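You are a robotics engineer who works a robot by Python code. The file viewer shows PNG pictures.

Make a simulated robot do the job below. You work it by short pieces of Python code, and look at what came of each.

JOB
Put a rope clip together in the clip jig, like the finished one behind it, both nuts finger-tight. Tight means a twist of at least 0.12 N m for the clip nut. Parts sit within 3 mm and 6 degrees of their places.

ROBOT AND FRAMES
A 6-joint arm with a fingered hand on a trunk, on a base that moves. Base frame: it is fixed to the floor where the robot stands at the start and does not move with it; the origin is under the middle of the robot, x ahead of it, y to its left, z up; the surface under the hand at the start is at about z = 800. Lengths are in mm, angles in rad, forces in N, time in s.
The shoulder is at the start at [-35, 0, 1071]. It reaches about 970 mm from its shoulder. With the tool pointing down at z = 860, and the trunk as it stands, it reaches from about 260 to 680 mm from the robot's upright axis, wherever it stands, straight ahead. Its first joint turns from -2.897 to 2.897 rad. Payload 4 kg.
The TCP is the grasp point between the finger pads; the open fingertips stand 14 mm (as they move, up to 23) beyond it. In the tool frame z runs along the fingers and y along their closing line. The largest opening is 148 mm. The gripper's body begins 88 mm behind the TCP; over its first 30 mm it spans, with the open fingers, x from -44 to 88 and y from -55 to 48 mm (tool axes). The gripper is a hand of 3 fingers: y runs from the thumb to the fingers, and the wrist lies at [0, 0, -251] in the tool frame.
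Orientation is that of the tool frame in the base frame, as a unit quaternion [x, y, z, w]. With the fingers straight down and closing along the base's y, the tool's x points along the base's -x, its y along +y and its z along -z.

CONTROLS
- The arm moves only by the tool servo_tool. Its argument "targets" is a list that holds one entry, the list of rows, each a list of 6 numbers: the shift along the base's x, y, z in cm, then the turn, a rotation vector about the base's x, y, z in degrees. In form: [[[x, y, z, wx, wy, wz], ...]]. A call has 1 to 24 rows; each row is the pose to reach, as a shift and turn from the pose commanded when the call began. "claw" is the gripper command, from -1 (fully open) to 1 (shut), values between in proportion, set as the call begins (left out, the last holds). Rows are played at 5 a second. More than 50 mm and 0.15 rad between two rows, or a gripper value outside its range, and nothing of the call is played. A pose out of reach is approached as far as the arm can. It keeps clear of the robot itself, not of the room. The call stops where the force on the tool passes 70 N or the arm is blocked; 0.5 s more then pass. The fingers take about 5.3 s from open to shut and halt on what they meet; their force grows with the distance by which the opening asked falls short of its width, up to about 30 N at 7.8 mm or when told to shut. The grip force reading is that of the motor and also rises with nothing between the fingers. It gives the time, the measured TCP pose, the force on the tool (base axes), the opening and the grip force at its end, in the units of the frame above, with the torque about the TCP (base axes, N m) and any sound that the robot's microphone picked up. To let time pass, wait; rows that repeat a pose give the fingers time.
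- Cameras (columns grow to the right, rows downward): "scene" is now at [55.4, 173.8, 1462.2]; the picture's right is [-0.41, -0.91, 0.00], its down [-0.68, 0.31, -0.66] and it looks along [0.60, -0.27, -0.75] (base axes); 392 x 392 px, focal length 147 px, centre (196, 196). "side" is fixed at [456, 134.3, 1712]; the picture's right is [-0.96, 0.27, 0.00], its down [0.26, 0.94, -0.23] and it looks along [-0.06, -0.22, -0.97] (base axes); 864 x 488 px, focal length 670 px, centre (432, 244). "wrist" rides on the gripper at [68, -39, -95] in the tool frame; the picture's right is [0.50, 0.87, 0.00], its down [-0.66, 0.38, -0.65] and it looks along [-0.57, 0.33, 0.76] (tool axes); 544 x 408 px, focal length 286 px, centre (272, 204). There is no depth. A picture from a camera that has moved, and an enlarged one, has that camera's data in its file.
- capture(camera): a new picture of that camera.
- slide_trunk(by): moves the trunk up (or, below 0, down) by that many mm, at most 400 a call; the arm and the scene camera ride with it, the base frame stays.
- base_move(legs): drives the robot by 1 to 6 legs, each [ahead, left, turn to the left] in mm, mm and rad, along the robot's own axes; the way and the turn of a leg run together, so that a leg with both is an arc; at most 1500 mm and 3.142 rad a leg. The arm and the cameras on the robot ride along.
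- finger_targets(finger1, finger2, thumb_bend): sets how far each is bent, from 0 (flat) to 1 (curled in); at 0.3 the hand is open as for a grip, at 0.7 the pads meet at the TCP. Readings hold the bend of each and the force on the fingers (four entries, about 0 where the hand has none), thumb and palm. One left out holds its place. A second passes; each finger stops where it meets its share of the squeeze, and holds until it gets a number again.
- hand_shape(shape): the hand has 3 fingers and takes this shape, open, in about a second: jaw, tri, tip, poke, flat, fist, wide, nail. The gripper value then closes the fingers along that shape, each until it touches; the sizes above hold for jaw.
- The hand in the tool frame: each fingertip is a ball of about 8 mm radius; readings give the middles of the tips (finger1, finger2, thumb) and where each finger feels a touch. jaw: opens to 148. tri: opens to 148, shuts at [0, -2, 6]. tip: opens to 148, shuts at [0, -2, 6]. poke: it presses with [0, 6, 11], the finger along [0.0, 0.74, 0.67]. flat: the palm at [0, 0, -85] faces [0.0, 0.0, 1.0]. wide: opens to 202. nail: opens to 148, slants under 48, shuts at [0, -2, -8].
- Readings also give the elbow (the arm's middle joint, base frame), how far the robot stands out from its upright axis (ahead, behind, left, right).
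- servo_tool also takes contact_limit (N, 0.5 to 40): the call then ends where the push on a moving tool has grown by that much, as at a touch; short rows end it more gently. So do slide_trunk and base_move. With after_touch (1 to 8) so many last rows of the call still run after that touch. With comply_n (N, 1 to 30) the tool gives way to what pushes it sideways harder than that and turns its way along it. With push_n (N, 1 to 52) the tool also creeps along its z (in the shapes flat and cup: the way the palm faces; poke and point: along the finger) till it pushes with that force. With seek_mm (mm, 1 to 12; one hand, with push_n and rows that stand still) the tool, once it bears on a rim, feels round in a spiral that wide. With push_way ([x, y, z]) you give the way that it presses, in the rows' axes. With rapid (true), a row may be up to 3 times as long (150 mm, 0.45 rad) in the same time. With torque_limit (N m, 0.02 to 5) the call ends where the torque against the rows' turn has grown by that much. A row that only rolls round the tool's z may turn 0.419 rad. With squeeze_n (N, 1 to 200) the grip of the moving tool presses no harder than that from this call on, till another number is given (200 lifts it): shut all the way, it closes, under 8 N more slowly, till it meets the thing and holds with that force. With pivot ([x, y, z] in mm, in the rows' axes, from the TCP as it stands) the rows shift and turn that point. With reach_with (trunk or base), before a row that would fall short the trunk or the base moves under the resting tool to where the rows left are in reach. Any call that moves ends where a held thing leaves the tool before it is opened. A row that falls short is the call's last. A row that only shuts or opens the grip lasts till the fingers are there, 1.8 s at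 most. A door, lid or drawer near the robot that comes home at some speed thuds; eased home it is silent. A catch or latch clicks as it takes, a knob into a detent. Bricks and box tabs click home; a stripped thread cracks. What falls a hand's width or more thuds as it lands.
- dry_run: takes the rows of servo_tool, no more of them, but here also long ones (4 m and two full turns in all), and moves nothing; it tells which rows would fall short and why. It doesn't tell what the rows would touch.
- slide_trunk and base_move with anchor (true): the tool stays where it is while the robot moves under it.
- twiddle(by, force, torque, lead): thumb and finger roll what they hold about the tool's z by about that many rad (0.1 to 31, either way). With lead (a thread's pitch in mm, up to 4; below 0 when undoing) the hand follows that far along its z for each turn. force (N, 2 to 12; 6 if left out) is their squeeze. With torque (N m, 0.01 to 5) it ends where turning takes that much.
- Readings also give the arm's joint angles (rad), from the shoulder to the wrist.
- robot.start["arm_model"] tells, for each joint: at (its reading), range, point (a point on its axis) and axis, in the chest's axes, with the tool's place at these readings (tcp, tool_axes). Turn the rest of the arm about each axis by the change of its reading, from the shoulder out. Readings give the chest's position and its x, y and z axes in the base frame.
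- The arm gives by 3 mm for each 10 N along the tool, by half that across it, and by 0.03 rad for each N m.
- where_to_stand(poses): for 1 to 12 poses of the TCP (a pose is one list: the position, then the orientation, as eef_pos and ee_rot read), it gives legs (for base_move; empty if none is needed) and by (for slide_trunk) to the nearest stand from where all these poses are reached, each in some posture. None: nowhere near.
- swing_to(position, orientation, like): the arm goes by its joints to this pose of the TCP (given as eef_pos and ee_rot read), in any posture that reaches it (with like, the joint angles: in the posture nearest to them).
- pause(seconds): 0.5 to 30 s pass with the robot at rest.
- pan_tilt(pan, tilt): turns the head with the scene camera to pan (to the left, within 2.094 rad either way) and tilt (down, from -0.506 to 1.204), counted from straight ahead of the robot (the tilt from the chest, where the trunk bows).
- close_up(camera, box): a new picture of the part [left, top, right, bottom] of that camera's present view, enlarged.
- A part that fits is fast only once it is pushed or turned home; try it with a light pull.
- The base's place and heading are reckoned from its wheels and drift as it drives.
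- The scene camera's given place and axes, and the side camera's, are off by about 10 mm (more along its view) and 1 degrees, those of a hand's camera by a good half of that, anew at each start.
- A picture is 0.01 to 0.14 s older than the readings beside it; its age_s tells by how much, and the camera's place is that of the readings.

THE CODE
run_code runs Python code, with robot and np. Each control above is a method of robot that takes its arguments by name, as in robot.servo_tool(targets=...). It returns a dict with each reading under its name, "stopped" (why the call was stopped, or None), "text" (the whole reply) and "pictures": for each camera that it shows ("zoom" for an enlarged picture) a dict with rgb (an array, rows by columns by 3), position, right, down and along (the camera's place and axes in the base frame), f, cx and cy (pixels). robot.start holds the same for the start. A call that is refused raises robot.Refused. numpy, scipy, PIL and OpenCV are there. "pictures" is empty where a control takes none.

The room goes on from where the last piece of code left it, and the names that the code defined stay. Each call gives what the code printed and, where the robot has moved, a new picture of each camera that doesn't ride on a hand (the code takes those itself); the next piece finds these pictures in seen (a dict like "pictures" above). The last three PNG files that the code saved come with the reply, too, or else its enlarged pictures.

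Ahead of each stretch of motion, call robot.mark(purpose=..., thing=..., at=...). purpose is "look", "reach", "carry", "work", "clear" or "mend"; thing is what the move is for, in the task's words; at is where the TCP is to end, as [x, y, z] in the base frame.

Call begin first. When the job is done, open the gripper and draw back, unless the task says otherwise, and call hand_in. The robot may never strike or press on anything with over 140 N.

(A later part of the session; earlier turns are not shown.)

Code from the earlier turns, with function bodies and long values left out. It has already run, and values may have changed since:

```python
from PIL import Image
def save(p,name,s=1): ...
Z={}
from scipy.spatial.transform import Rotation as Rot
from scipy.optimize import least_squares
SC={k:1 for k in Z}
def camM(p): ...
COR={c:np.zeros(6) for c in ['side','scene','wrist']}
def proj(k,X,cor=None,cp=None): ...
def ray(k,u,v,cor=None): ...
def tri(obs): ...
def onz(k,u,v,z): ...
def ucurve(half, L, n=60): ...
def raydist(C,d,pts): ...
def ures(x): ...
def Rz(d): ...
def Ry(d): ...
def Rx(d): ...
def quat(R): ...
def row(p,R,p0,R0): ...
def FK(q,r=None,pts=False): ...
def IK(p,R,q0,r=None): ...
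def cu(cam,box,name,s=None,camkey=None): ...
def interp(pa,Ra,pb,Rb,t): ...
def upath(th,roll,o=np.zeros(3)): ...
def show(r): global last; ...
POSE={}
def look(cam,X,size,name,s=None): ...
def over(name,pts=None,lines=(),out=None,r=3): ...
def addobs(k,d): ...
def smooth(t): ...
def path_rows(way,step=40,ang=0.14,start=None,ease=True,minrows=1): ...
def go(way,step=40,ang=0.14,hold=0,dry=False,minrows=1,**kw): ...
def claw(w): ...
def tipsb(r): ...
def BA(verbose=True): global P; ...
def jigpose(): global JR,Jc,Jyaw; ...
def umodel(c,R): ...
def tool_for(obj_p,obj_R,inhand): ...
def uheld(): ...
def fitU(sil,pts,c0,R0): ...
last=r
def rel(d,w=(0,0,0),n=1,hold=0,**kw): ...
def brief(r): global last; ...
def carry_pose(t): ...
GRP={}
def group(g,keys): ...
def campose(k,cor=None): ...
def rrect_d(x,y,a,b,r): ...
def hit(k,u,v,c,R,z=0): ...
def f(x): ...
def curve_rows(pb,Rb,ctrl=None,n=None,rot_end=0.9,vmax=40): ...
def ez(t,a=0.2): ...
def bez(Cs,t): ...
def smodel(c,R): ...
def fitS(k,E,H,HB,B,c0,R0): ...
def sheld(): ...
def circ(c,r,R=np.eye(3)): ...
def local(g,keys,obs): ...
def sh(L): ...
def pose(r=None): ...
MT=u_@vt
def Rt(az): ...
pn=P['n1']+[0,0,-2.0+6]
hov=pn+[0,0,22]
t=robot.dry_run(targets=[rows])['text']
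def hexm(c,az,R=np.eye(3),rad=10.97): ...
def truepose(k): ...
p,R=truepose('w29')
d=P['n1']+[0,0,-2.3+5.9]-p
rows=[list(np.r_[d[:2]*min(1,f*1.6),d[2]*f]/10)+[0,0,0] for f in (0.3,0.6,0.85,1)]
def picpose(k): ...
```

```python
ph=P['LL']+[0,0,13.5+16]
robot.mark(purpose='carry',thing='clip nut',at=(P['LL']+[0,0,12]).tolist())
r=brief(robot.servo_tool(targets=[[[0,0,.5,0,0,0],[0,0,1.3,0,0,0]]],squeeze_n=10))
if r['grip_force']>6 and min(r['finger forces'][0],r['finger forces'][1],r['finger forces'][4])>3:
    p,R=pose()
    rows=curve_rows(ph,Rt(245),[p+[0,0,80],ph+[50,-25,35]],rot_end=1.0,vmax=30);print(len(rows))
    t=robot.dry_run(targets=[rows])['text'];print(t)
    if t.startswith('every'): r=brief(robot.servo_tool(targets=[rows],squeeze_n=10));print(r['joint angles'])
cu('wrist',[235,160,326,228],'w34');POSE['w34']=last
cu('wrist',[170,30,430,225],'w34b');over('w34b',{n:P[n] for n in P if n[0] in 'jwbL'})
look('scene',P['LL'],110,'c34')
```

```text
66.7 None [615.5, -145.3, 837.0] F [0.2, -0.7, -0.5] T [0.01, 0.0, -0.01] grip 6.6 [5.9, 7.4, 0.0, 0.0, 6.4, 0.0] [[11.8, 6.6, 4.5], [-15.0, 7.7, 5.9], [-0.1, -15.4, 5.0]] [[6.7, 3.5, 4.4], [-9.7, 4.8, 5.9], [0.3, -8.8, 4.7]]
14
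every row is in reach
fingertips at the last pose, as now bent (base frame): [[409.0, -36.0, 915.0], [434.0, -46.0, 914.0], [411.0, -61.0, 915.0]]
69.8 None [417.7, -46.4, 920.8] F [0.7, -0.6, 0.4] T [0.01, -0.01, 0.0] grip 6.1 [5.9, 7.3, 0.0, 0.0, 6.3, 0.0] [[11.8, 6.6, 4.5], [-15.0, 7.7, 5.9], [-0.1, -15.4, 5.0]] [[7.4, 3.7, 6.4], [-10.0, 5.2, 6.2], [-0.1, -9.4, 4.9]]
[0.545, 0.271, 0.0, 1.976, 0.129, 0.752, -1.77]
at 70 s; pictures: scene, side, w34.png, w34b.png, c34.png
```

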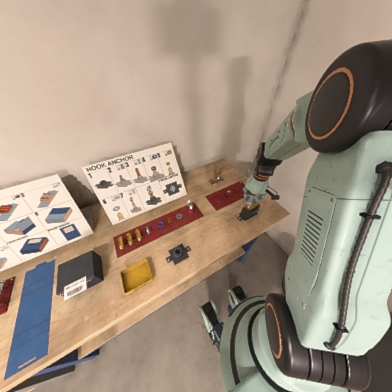

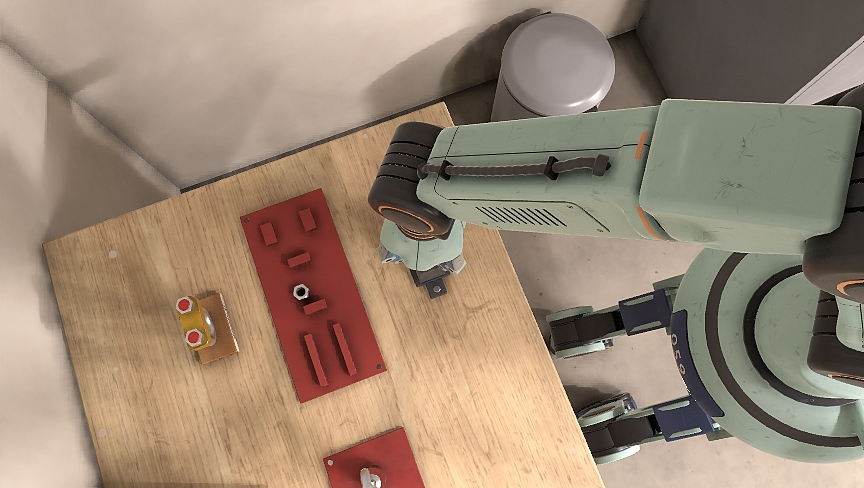

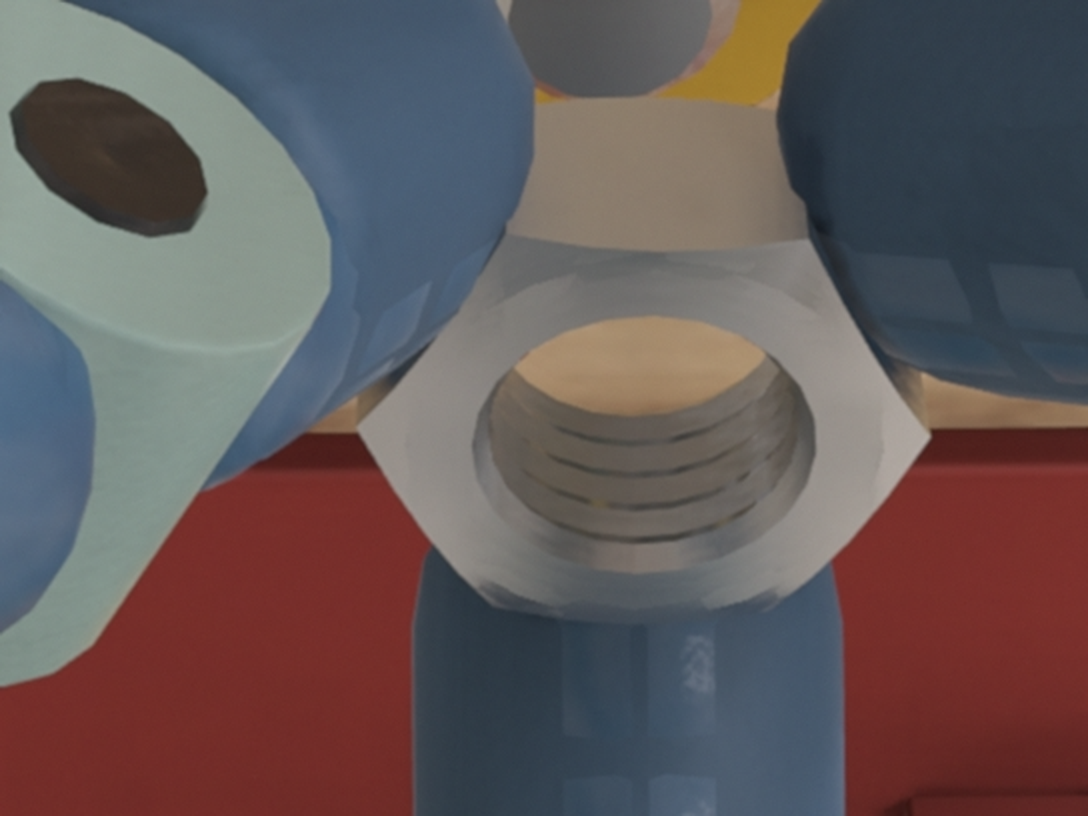

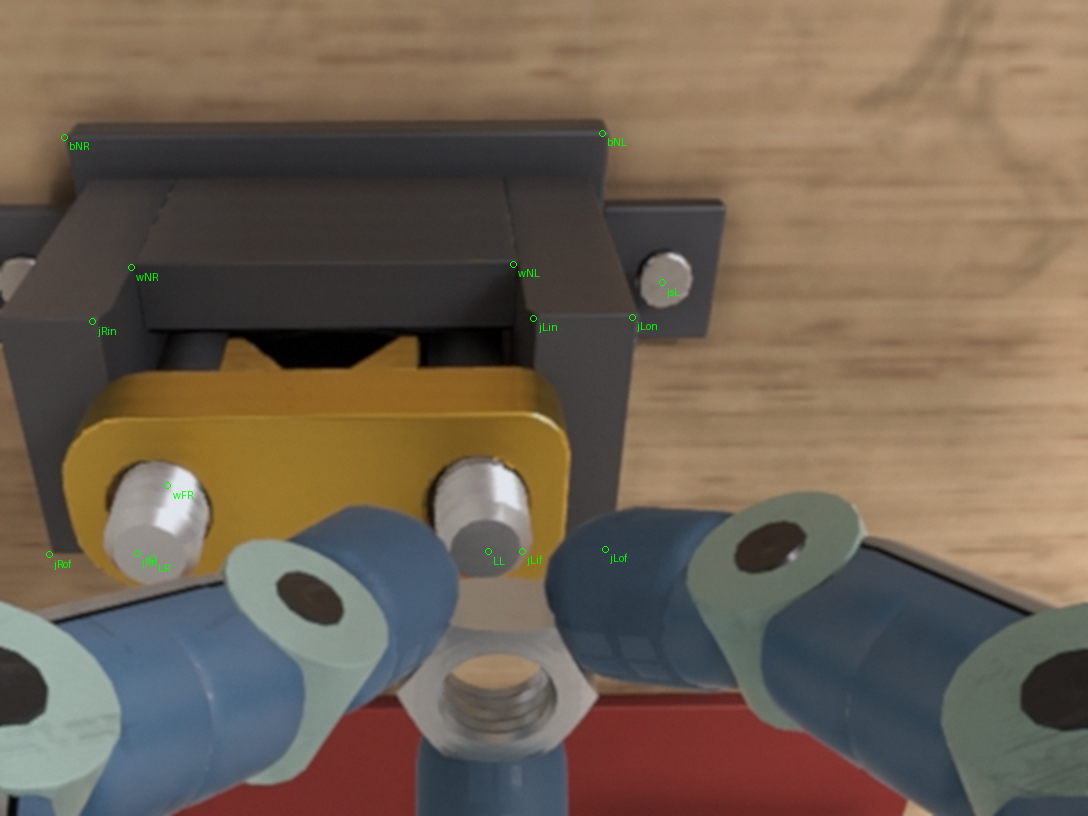

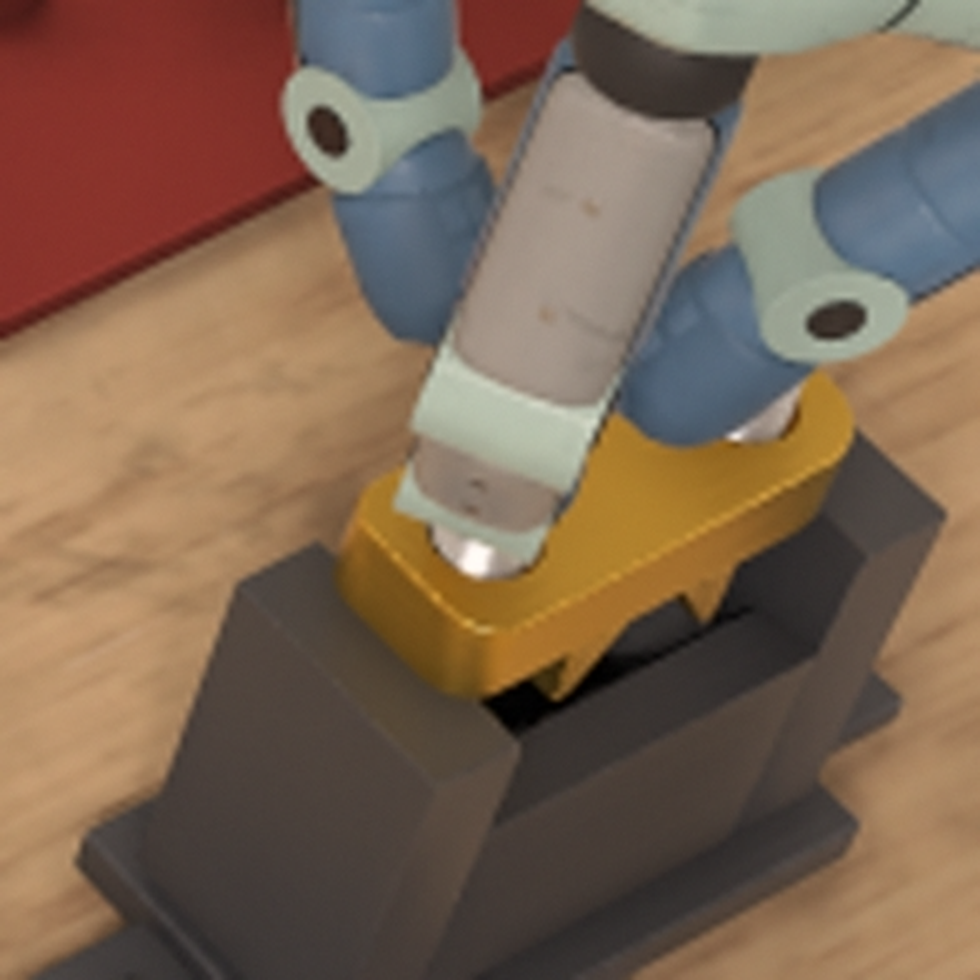

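```python
def nutpts(d):
    h,c,rh,k,rc=d;Rv=10.97
    # nut frame: x toward the camera, y to picture right, z up; origin in the plane of the top corners
    v=lambda a:[Rv*np.cos(np.radians(a)),Rv*np.sin(np.radians(a)),0]
    return dict(L=v(90),R=v(-90),NL=v(30),NR=v(-30),FL=v(150),FR=v(-150),NT=[9.5,0,c],NB=[9.5,0,c-h],HN=[rh,0,c-k],HF=[-rh,0,c-h+k],CL=[0,rc,c],CR=[0,-rc,c],CF=[-rc,0,c])
N32=dict(L=(417,607),R=(714,605),NL=(497,500),NR=(650,499),NT=(572,504),NB=(567,435),HN=(567,544),HF=(560,605),CL=(481,610),CR=(656,608),CF=(566,680))
N30=dict(L=(391,584),R=(682,582),NL=(464,479),NR=(615,477),NT=(540,484),NB=(535,416),HN=(537,520),HF=(531,581),CL=(451,588),CR=(621,586),CF=(535,657))
def nres(k,N,c,R,d):
    m=nutpts(d);X=np.array([m[n] for n in N])@R.T+c;dz=(c-Z[k]['position'])@Z[k]['along']
    e=(proj(k,X)-np.array(list(N.values())))/SC[k]/Z[k]['f']*dz
    w=np.array([[0.2,1] if n in('NT','NB','HN','HF','CF') else [1,0.2] if n in('CL','CR') else [1,1] for n in N]);return (e*w).ravel()
def f(x): return np.r_[nres('w32',N32,x[:3],Rz(x[3]),x[8:]),nres('w30',N30,x[4:7],Rz(x[7]),x[8:])]
s=least_squares(f,[*P['n1'],95,*P['n1'],95,10.5,0.7,5.8,0.7,6.5]);print(s.x,s.fun.std());ND=s.x[8:]
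def fitN(k,N):
    p,R=truepose(k);cam=Z[k]['position']-p;R0=Rz(np.degrees(np.arctan2(cam[1],cam[0])))
    s=least_squares(lambda x:nres(k,N,x[:3],Rot.from_rotvec(x[3:]).as_matrix()@R0,ND),np.r_[p-[0,0,3],0,0,0],x_scale=[1,1,1,.02,.02,.02])
    c,Rn=s.x[:3],Rot.from_rotvec(s.x[3:]).as_matrix()@R0
    print('rms',s.fun.std(),'nut in tool',(c-p)@R,'axis in tool (deg)',np.degrees(-Rn[:,2]@R)[:2],'axis base',np.degrees(Rn[:2,2]));return c,Rn
local('g34',['w34','w34b'],[('w34b','bNL',605,131),('w34b','jLon',635,315),('w34b','jLin',535,316),('w34b','wNL',514,262),('w34b','jsL',666,280),('w34b','jRof',51,551),('w34b','wNR',134,265),('w34b','bNR',67,135)])
N34=dict(L=(357,428),R=(932,436),NL=(506,233),NR=(809,238),FL=(491,604),FR=(772,608),NT=(657,251),NB=(650,98),HN=(650,317),HF=(640,415),CL=(472,440),CR=(816,443),CF=(640,573))
c,Rn=fitN('w34',N34)
print('leg',onz('w34b',484,548,P['LL'][2]),P['LL'],'nut bottom',c+Rn[:,2]*(ND[1]-ND[0]))
```

```text
[ 615.63 -145.24  823.     94.83  614.27 -143.97  823.85   95.23    9.27    0.76    5.19    1.48    6.46] 0.05353527191502246
g34 [ 0.2  -0.07  0.19] [-0.08 -0.04 -0.  ] res 0.10757720255587998
rms 0.07056616214900562 nut in tool [-0.6  -0.15  0.97] axis in tool (deg) [ 2.92 -0.57] axis base [ 2.78 -0.66]
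leg [417.47 -47.45 891.41] [417.56 -46.65 891.41] nut bottom [418.04 -46.93 910.98]
at 70 s; pictures: none, as the robot has not moved
```

```python
pts=[(-0.4,-0.3,-5),(-0.8,-0.5,-10),(-0.8,-0.5,-14),(-0.8,-0.5,-16.5),(-0.8,-0.5,-18),(-0.8,-0.5,-19.3),(-0.8,-0.5,-20.5),(-0.8,-0.5,-21.7),(-0.8,-0.5,-23),(-0.8,-0.5,-24)]
r=brief(robot.servo_tool(targets=[[list(np.array(d)/10)+[0,0,0] for d in pts]],contact_limit=2.5,squeeze_n=10));print(r['text'])
cu('wrist',[200,90,380,235],'w35');over('w35',{n:P[n] for n in P if n[0] in 'jwbL'})
cu('wrist',[235,160,326,228],'w35b')
look('scene',P['LL'],110,'c35')
```

```text
72.0 stopped in row 9: the force on the tool changed by as much as was asked; the commanded pose now lies on the row's line, as far along as the tool got [416.5, -46.9, 901.9] F [-0.4, -0.8, 0.0] T [-0.04, -0.02, -0.01] grip 8.5 [6.6, 8.1, 0.1, 0.0, 7.7, 0.0] [[11.3, 6.1, 5.8], [-15.0, 7.7, 5.9], [-0.5, -13.7, 4.9]] [[7.2, 4.3, 5.7], [-9.7, 4.4, 6.3], [-0.2, -8.6, 5.9]]
clock: 72.0
eef_pos: [416.5, -46.9, 901.9]
ee_rot: [0.215, 0.977, 0.0, 0.0]
ft_force: [-0.4, -0.8, 0.0]
torque: [-0.04, -0.02, -0.01]
gripper_width: 14.8
grip_force: 8.5
shape: tip
bend: [0.67, 0.65, 0.66]
finger forces: [6.6, 8.1, 0.1, 0.0, 7.7, 0.0]
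fingertips: [[11.3, 6.1, 5.8], [-15.0, 7.7, 5.9], [-0.5, -13.7, 4.9]]
touch: [[7.2, 4.3, 5.7], [-9.7, 4.4, 6.3], [-0.2, -8.6, 5.9]]
joint angles: [0.543, 0.304, 0.0, 1.991, 0.136, 0.705, -1.773]
elbow: [213.9, 99.0, 1388.8]
joints allow a turn about the tool's z of: [4.712, -1.222]
trunk travel left (down, up): [-223.0, 93.0]
robot x, y, heading: [58.7, 176.9, 0.006]
stands out: [415.0, 303.0, 357.0, 282.0]
chest position: [-2.6, 175.8, 1075.7]
chest axes: [[0.9856, 0.0032, -0.1693], [-0.0033, 1.0, 0.0], [0.1693, 0.0006, 0.9856]]
head pan, tilt: [-0.422, 0.848]
stopped in row 9: the force on the tool changed by as much as was asked; the commanded pose now lies on the row's line, as far along as the tool got
at 72 s; pictures: scene, side, w35.png, w35b.png, c35.png
```

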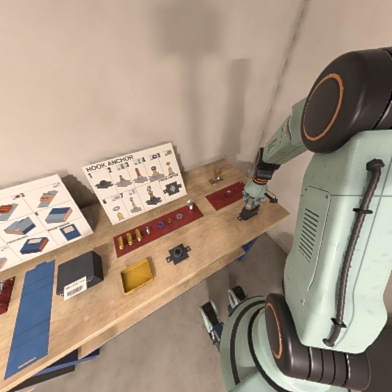

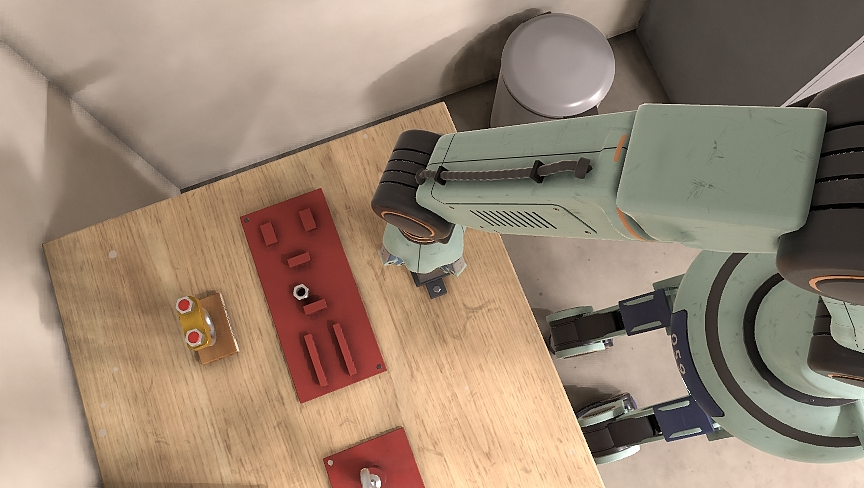

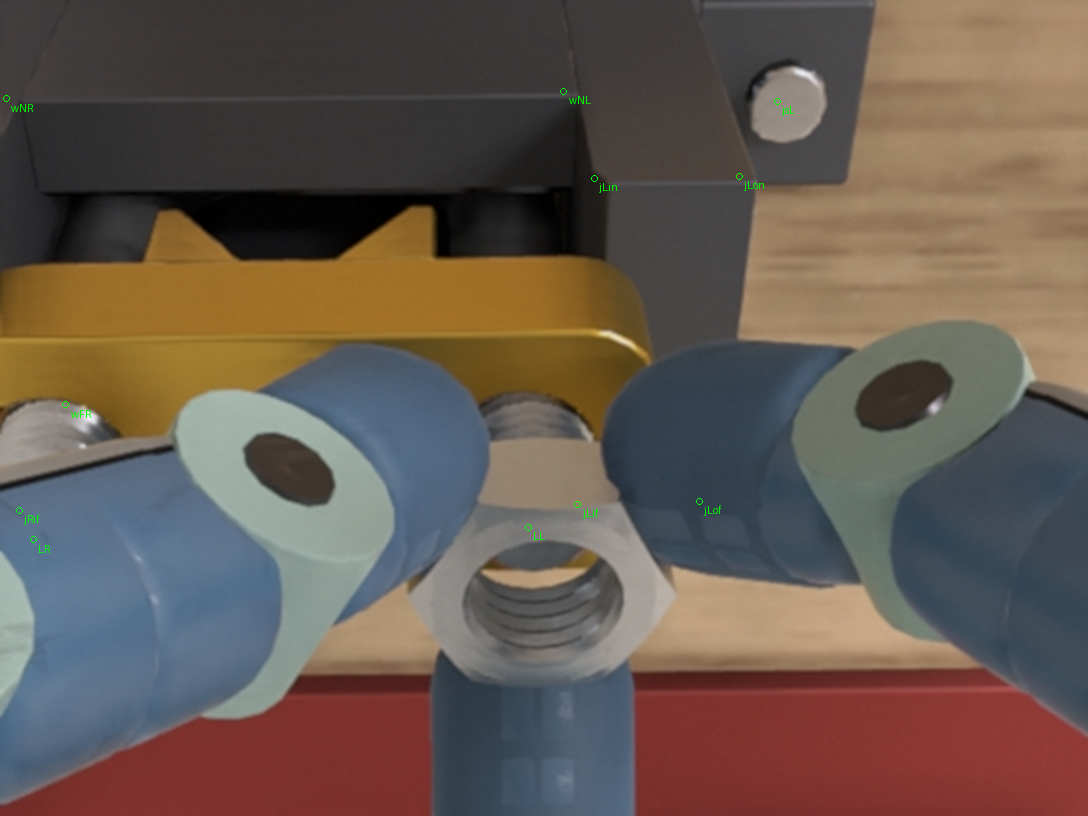

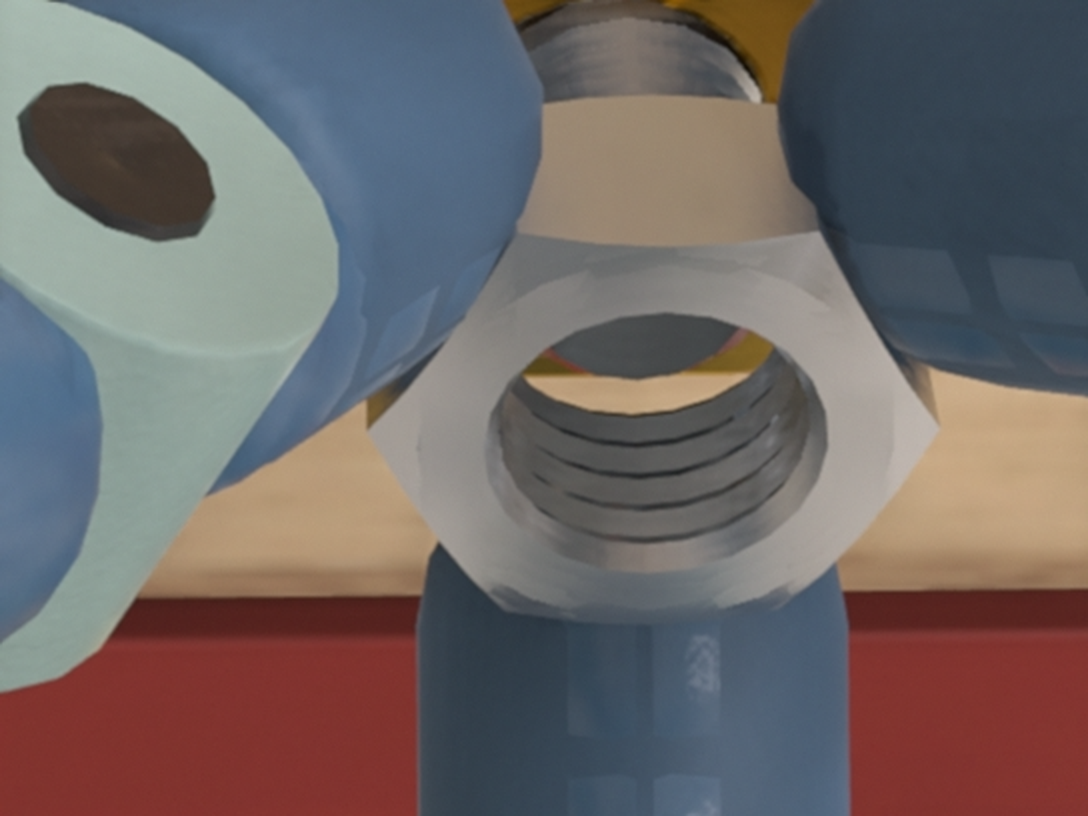

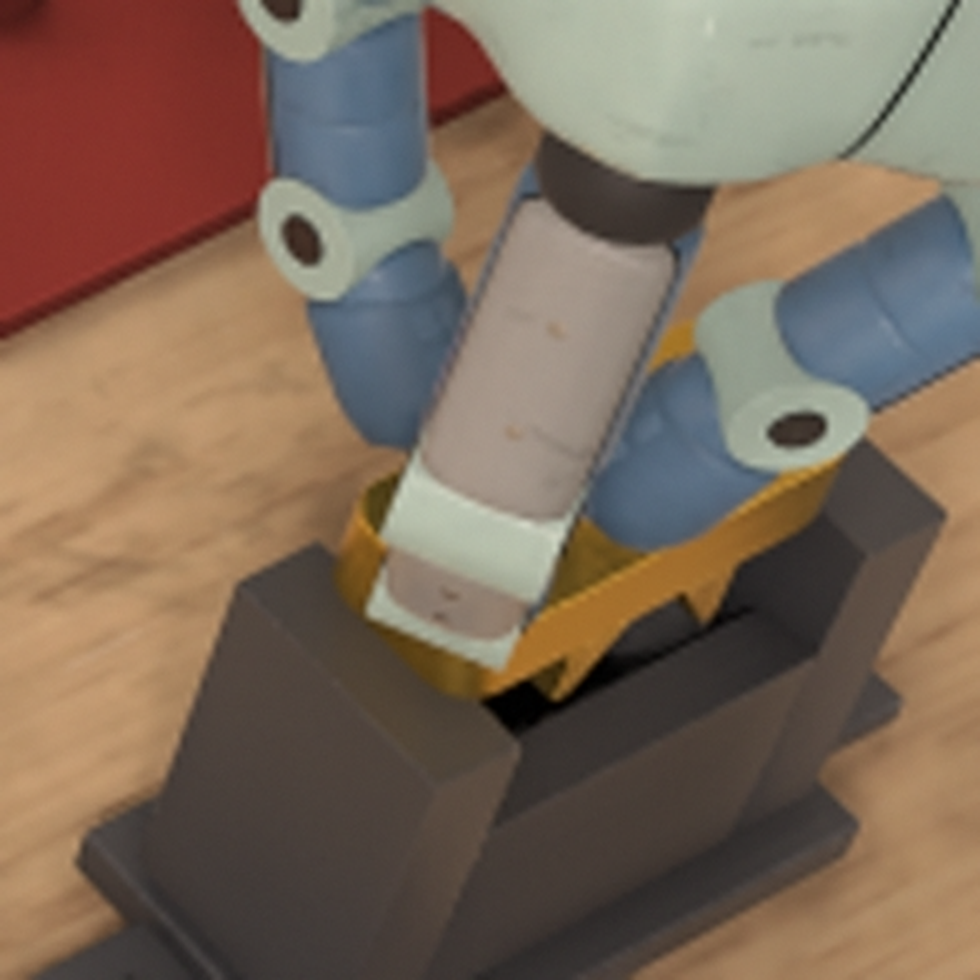

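```python
local('g35',['w35','w35b'],[('w35','jLon',755,181),('w35','jLin',608,184),('w35','wNL',577,95),('w35','jsL',788,104),('w35','wNR',22,101)])
N35=dict(L=(368,430),R=(941,427),NL=(515,232),NR=(820,231),FL=(501,610),FR=(781,606),NT=(667,246),NB=(660,95),HN=(663,313),HF=(650,414),CL=(485,440),CR=(829,436),CF=(650,572))
c,Rn=fitN('w35b',N35)
cam=campose('w35b')[0];e=onz('w35b',640,379,P['LL'][2]);u_=(e-cam)*[1,1,0];u_/=np.linalg.norm(u_)
e0=onz('w34',607,97,P['LL'][2]);rt=(e0-onz('w34b',484,548,P['LL'][2]))@u_
print('top radius',rt,'leg',e-u_*rt,'nut bottom',c+Rn[:,2]*(ND[1]-ND[0]),truepose('w35')[0],truepose('w34')[0])
```

```text
g35 [-0.25 -1.18 -0.04] [-0.07 -0.01 -0.01] res 0.08299320900983566
rms 0.0652884959422527 nut in tool [-0.22  0.09  0.84] axis in tool (deg) [ 1.45 -1.75] axis base [2. 1.]
top radius 4.422013965921992 leg [417.66 -47.57 891.41] nut bottom [416.68 -47.43 892.49] [416.74 -47.27 901.83] [417.97 -46.64 920.45]
at 72 s; pictures: none, as the robot has not moved
```

```python
robot.mark(purpose='work',thing='clip nut',at=(P['LL']+[0,0,0]).tolist())
angs=[0,0,5,15,30]+list(np.linspace(48,256,11))+[264]
rows=[[0.05,0,-0.05,0,0,-a] for a in angs]
r=brief(robot.servo_tool(targets=[rows],push_n=3,torque_limit=0.15,squeeze_n=10));print(r['text'][-420:])
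cu('wrist',[170,60,410,240],'w36');over('w36',{n:P[n] for n in P if n[0] in 'jwbL'})
cu('wrist',[235,160,326,228],'w36b')
look('scene',P['LL'],110,'c36')
```

```text
75.9 None [417.1, -47.9, 898.4] F [-0.3, -1.7, 2.0] T [-0.01, 0.02, 0.03] grip 8.2 [7.1, 8.3, 0.0, 0.0, 7.9, 0.0] [[12.2, 6.4, 4.6], [-14.0, 7.9, 5.9], [0.3, -14.6, 5.8]] [[6.9, 4.2, 4.7], [-10.2, 4.0, 6.3], [0.1, -8.7, 5.9]]
: [0.541, 0.309, 0.0, 1.99, 0.131, 0.702, 2.841]
elbow: [212.0, 98.1, 1390.2]
joints allow a turn about the tool's z of: [0.175, -5.76]
trunk travel left (down, up): [-223.0, 93.0]
robot x, y, heading: [58.7, 176.9, 0.006]
stands out: [416.0, 303.0, 357.0, 330.0]
chest position: [-2.8, 175.7, 1075.7]
chest axes: [[0.9856, 0.0032, -0.1692], [-0.0032, 1.0, 0.0], [0.1692, 0.0005, 0.9856]]
head pan, tilt: [-0.422, 0.848]
at 76 s; pictures: scene, side, w36.png, w36b.png, c36.png
```

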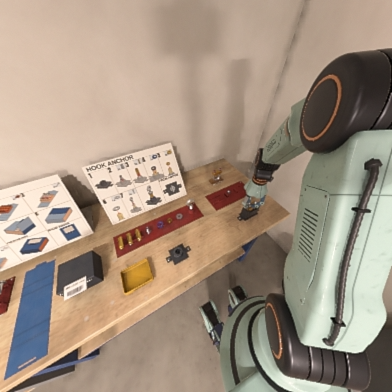

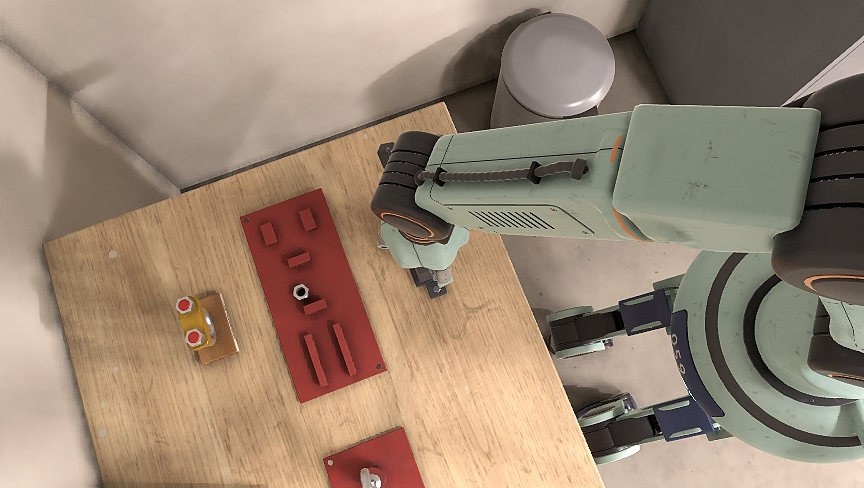

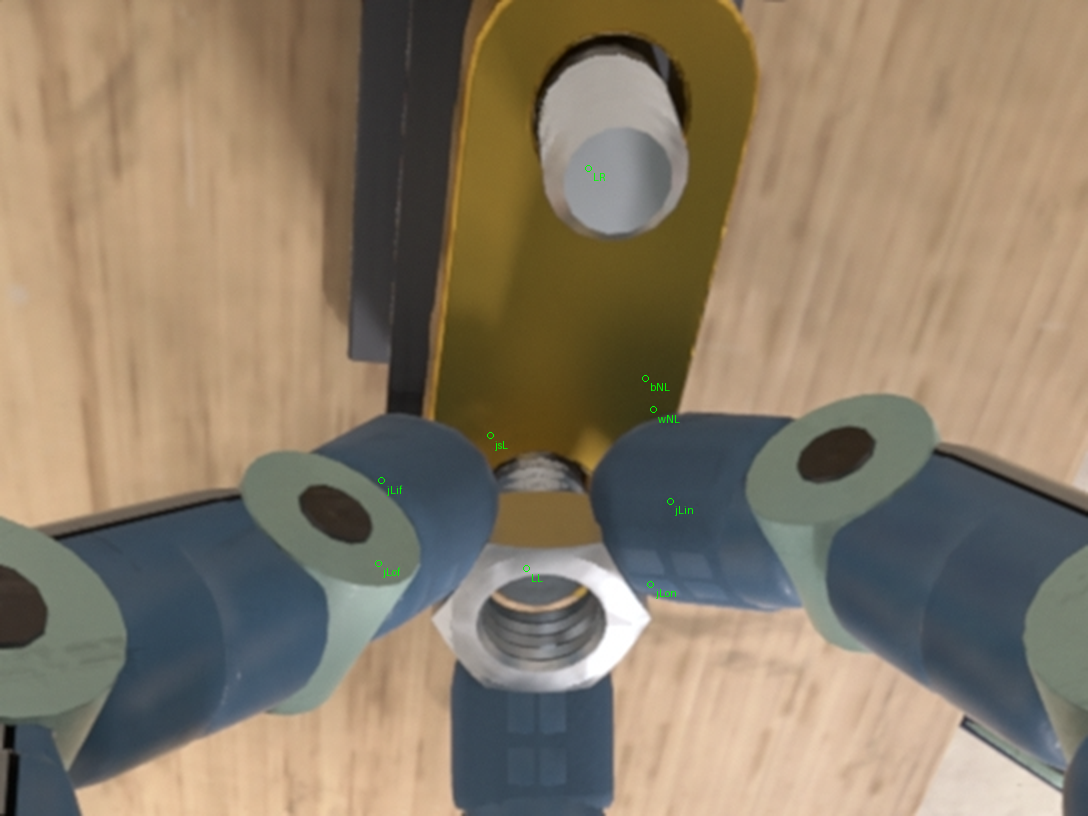

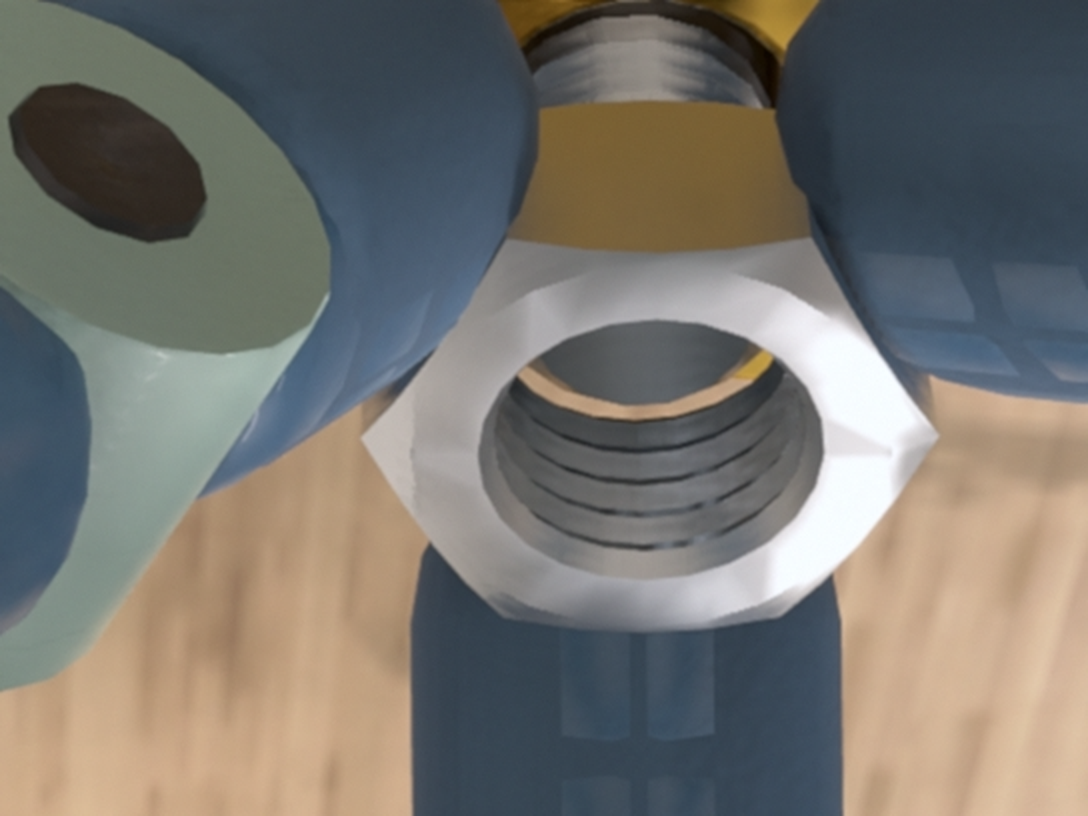

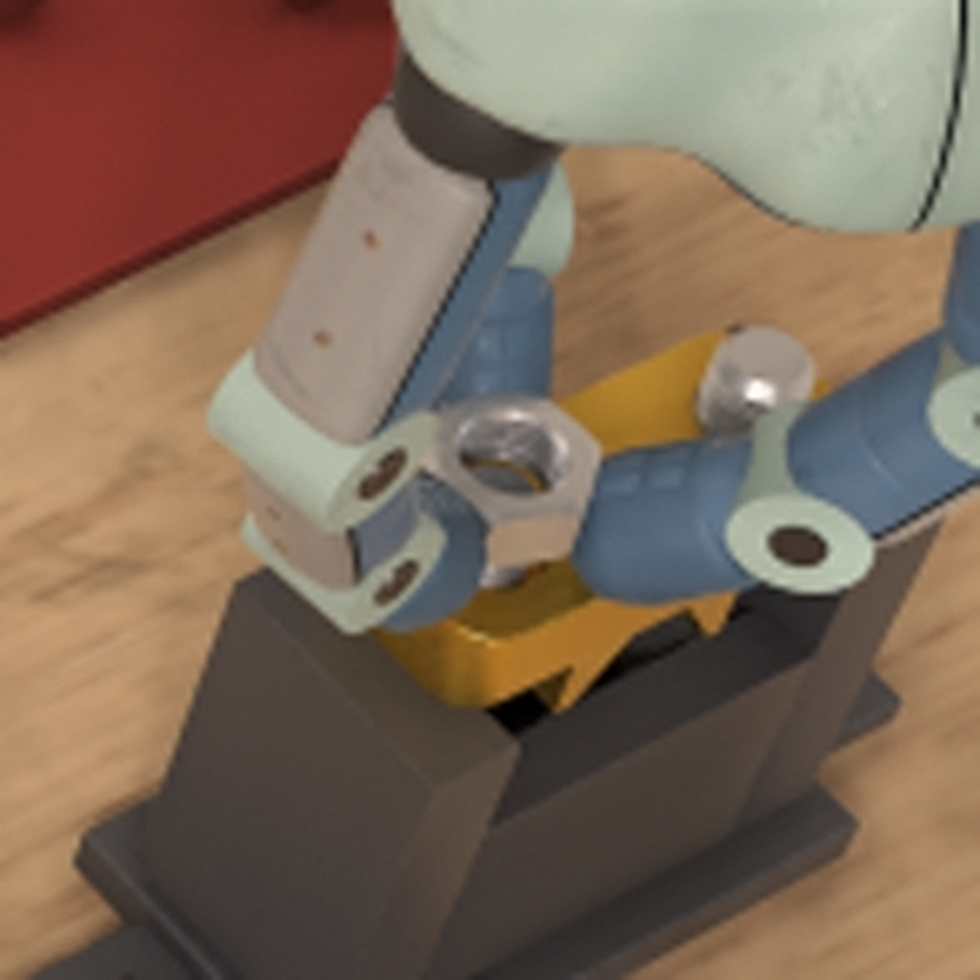

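```python
r=brief(robot.servo_tool(targets=[[[0,0,.2,0,0,0],[0,0,.35,0,0,0]]],squeeze_n=10))
cu('wrist',[170,60,410,240],'w37')
a=Z['w36']['rgb'].astype(float);b=Z['w37']['rgb'].astype(float)
Image.fromarray(np.uint8((a+b)/2)).resize((1088,816),Image.LANCZOS).save('blend.png')
cu('wrist',[235,160,326,228],'w37b')
```

```text
76.8 None [416.4, -47.6, 901.4] F [0.5, -0.9, -2.4] T [0.02, -0.01, 0.02] grip 9.6 [5.7, 7.2, 0.0, 0.0, 7.3, 0.0] [[11.9, 6.9, 6.2], [-14.0, 7.9, 5.9], [0.3, -14.6, 5.8]] [[7.8, 3.3, 5.8], [-9.8, 5.6, 6.7], [-0.3, -9.0, 6.0]]
at 77 s; pictures: scene, side, w37.png, blend.png, w37b.png
```

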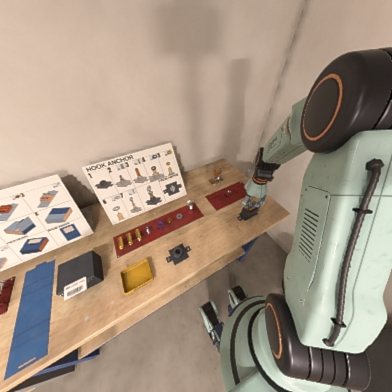

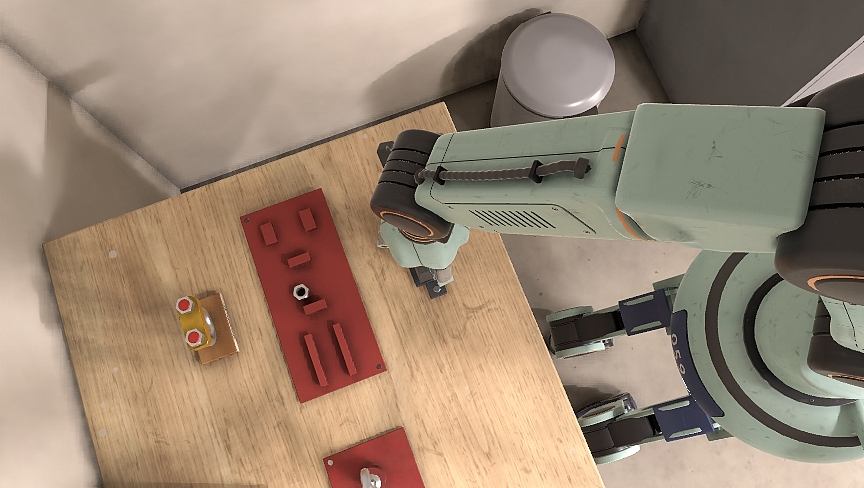

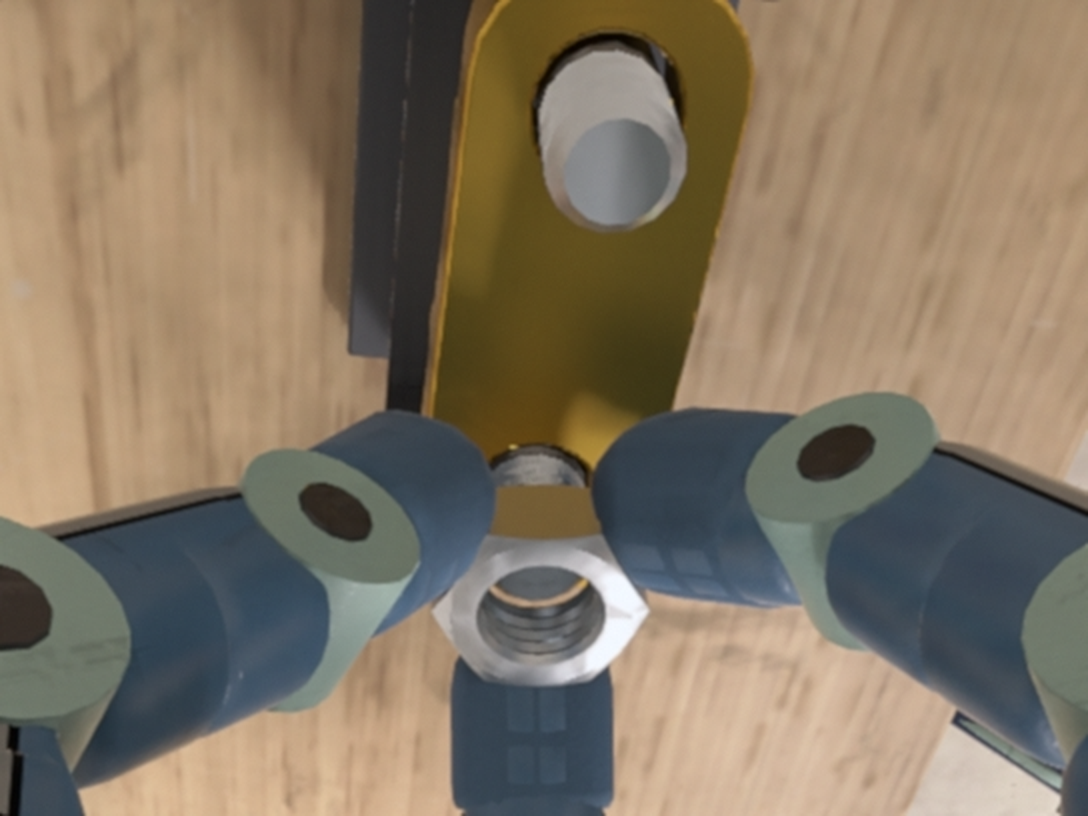

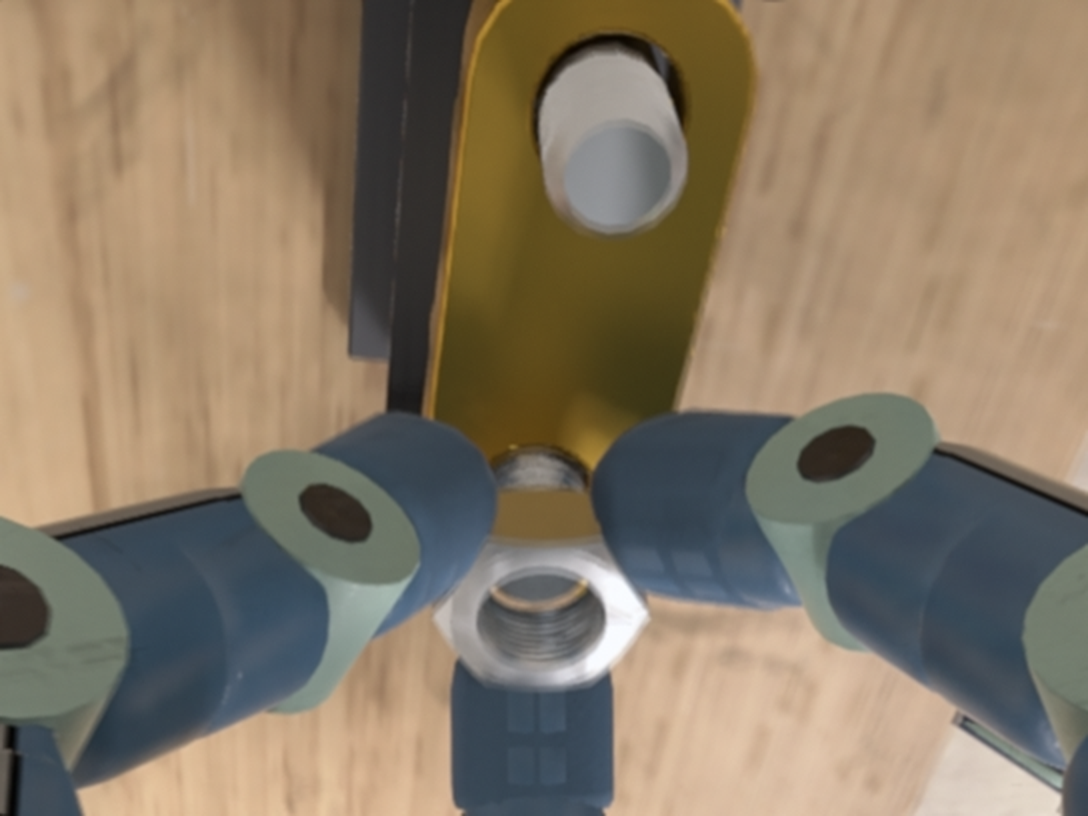

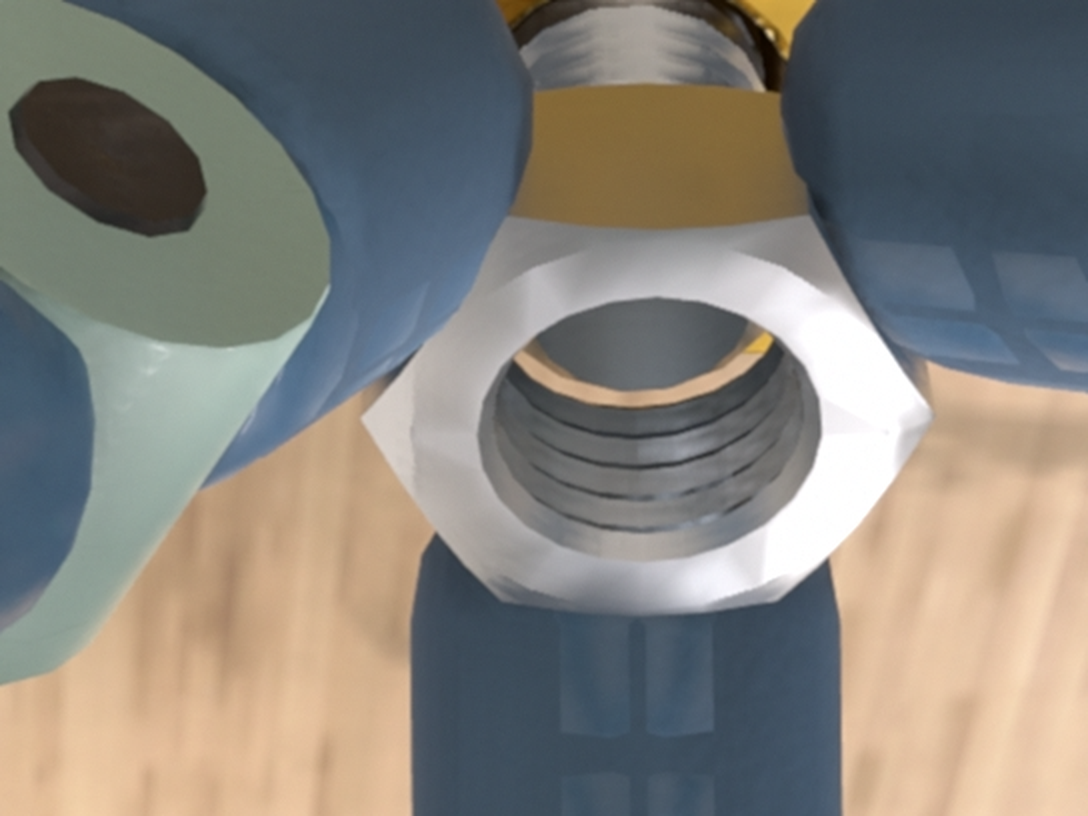

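```python
r=brief(robot.servo_tool(targets=[[[0,0,-.28,0,0,0]]]))
r=brief(robot.twiddle(by=6.28,lead=1.75,torque=0.16));print(r['text'])
cu('wrist',[170,60,410,240],'w38')
cu('wrist',[235,160,326,228],'w38b')
look('scene',P['LL'],110,'c38')
```

```text
77.4 None [416.9, -47.0, 899.2] F [-0.4, -1.4, 0.6] T [0.0, 0.0, 0.01] grip 7.3 [6.6, 7.6, 0.0, 0.1, 7.0, 0.0] [[11.9, 6.2, 4.6], [-14.0, 7.9, 5.9], [0.4, -13.6, 4.4]] [[7.0, 4.1, 6.2], [-9.9, 4.8, 6.0], [0.5, -9.1, 4.6]]
105.2 None [416.1, -46.6, 898.5] F [0.07, -0.41, -0.7] T [-0.03, -0.02, 0.01] grip 0.1 [0.0, 0.0, 0.1, 0.0, 0.1, 0.1] [[17.3, 9.0, 5.0], [-17.4, 10.0, 6.9], [-0.2, -19.4, 5.0]] None
clock: 105.2
eef_pos: [416.1, -46.6, 898.5]
ee_rot: [0.811, 0.585, -0.002, 0.0]
ft_force: [0.2, -0.4, 0.3]
mean force: [0.07, -0.41, -0.7]
torque: [-0.03, -0.02, 0.01]
gripper_width: 25.2
grip_force: 0.1
shape: tip
bend: [0.64, 0.64, 0.63]
finger forces: [0.0, 0.0, 0.1, 0.0, 0.1, 0.1]
fingertips: [[17.3, 9.0, 5.0], [-17.4, 10.0, 6.9], [-0.2, -19.4, 5.0]]
joint angles: [0.541, 0.311, 0.0, 1.99, 0.131, 0.698, -0.311]
elbow: [210.8, 94.8, 1391.5]
trunk travel left (down, up): [-223.0, 94.0]
robot x, y, heading: [58.7, 176.9, 0.006]
stands out: [416.0, 303.0, 357.0, 286.0]
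chest position: [-2.6, 175.7, 1075.7]
chest axes: [[0.9855, 0.0032, -0.1694], [-0.0033, 1.0, 0.0], [0.1694, 0.0006, 0.9856]]
head pan, tilt: [-0.422, 0.848]
fingers rolled: 6.283
strokes: 4
at 105 s; pictures: scene, side, w38.png, w38b.png, c38.png
```

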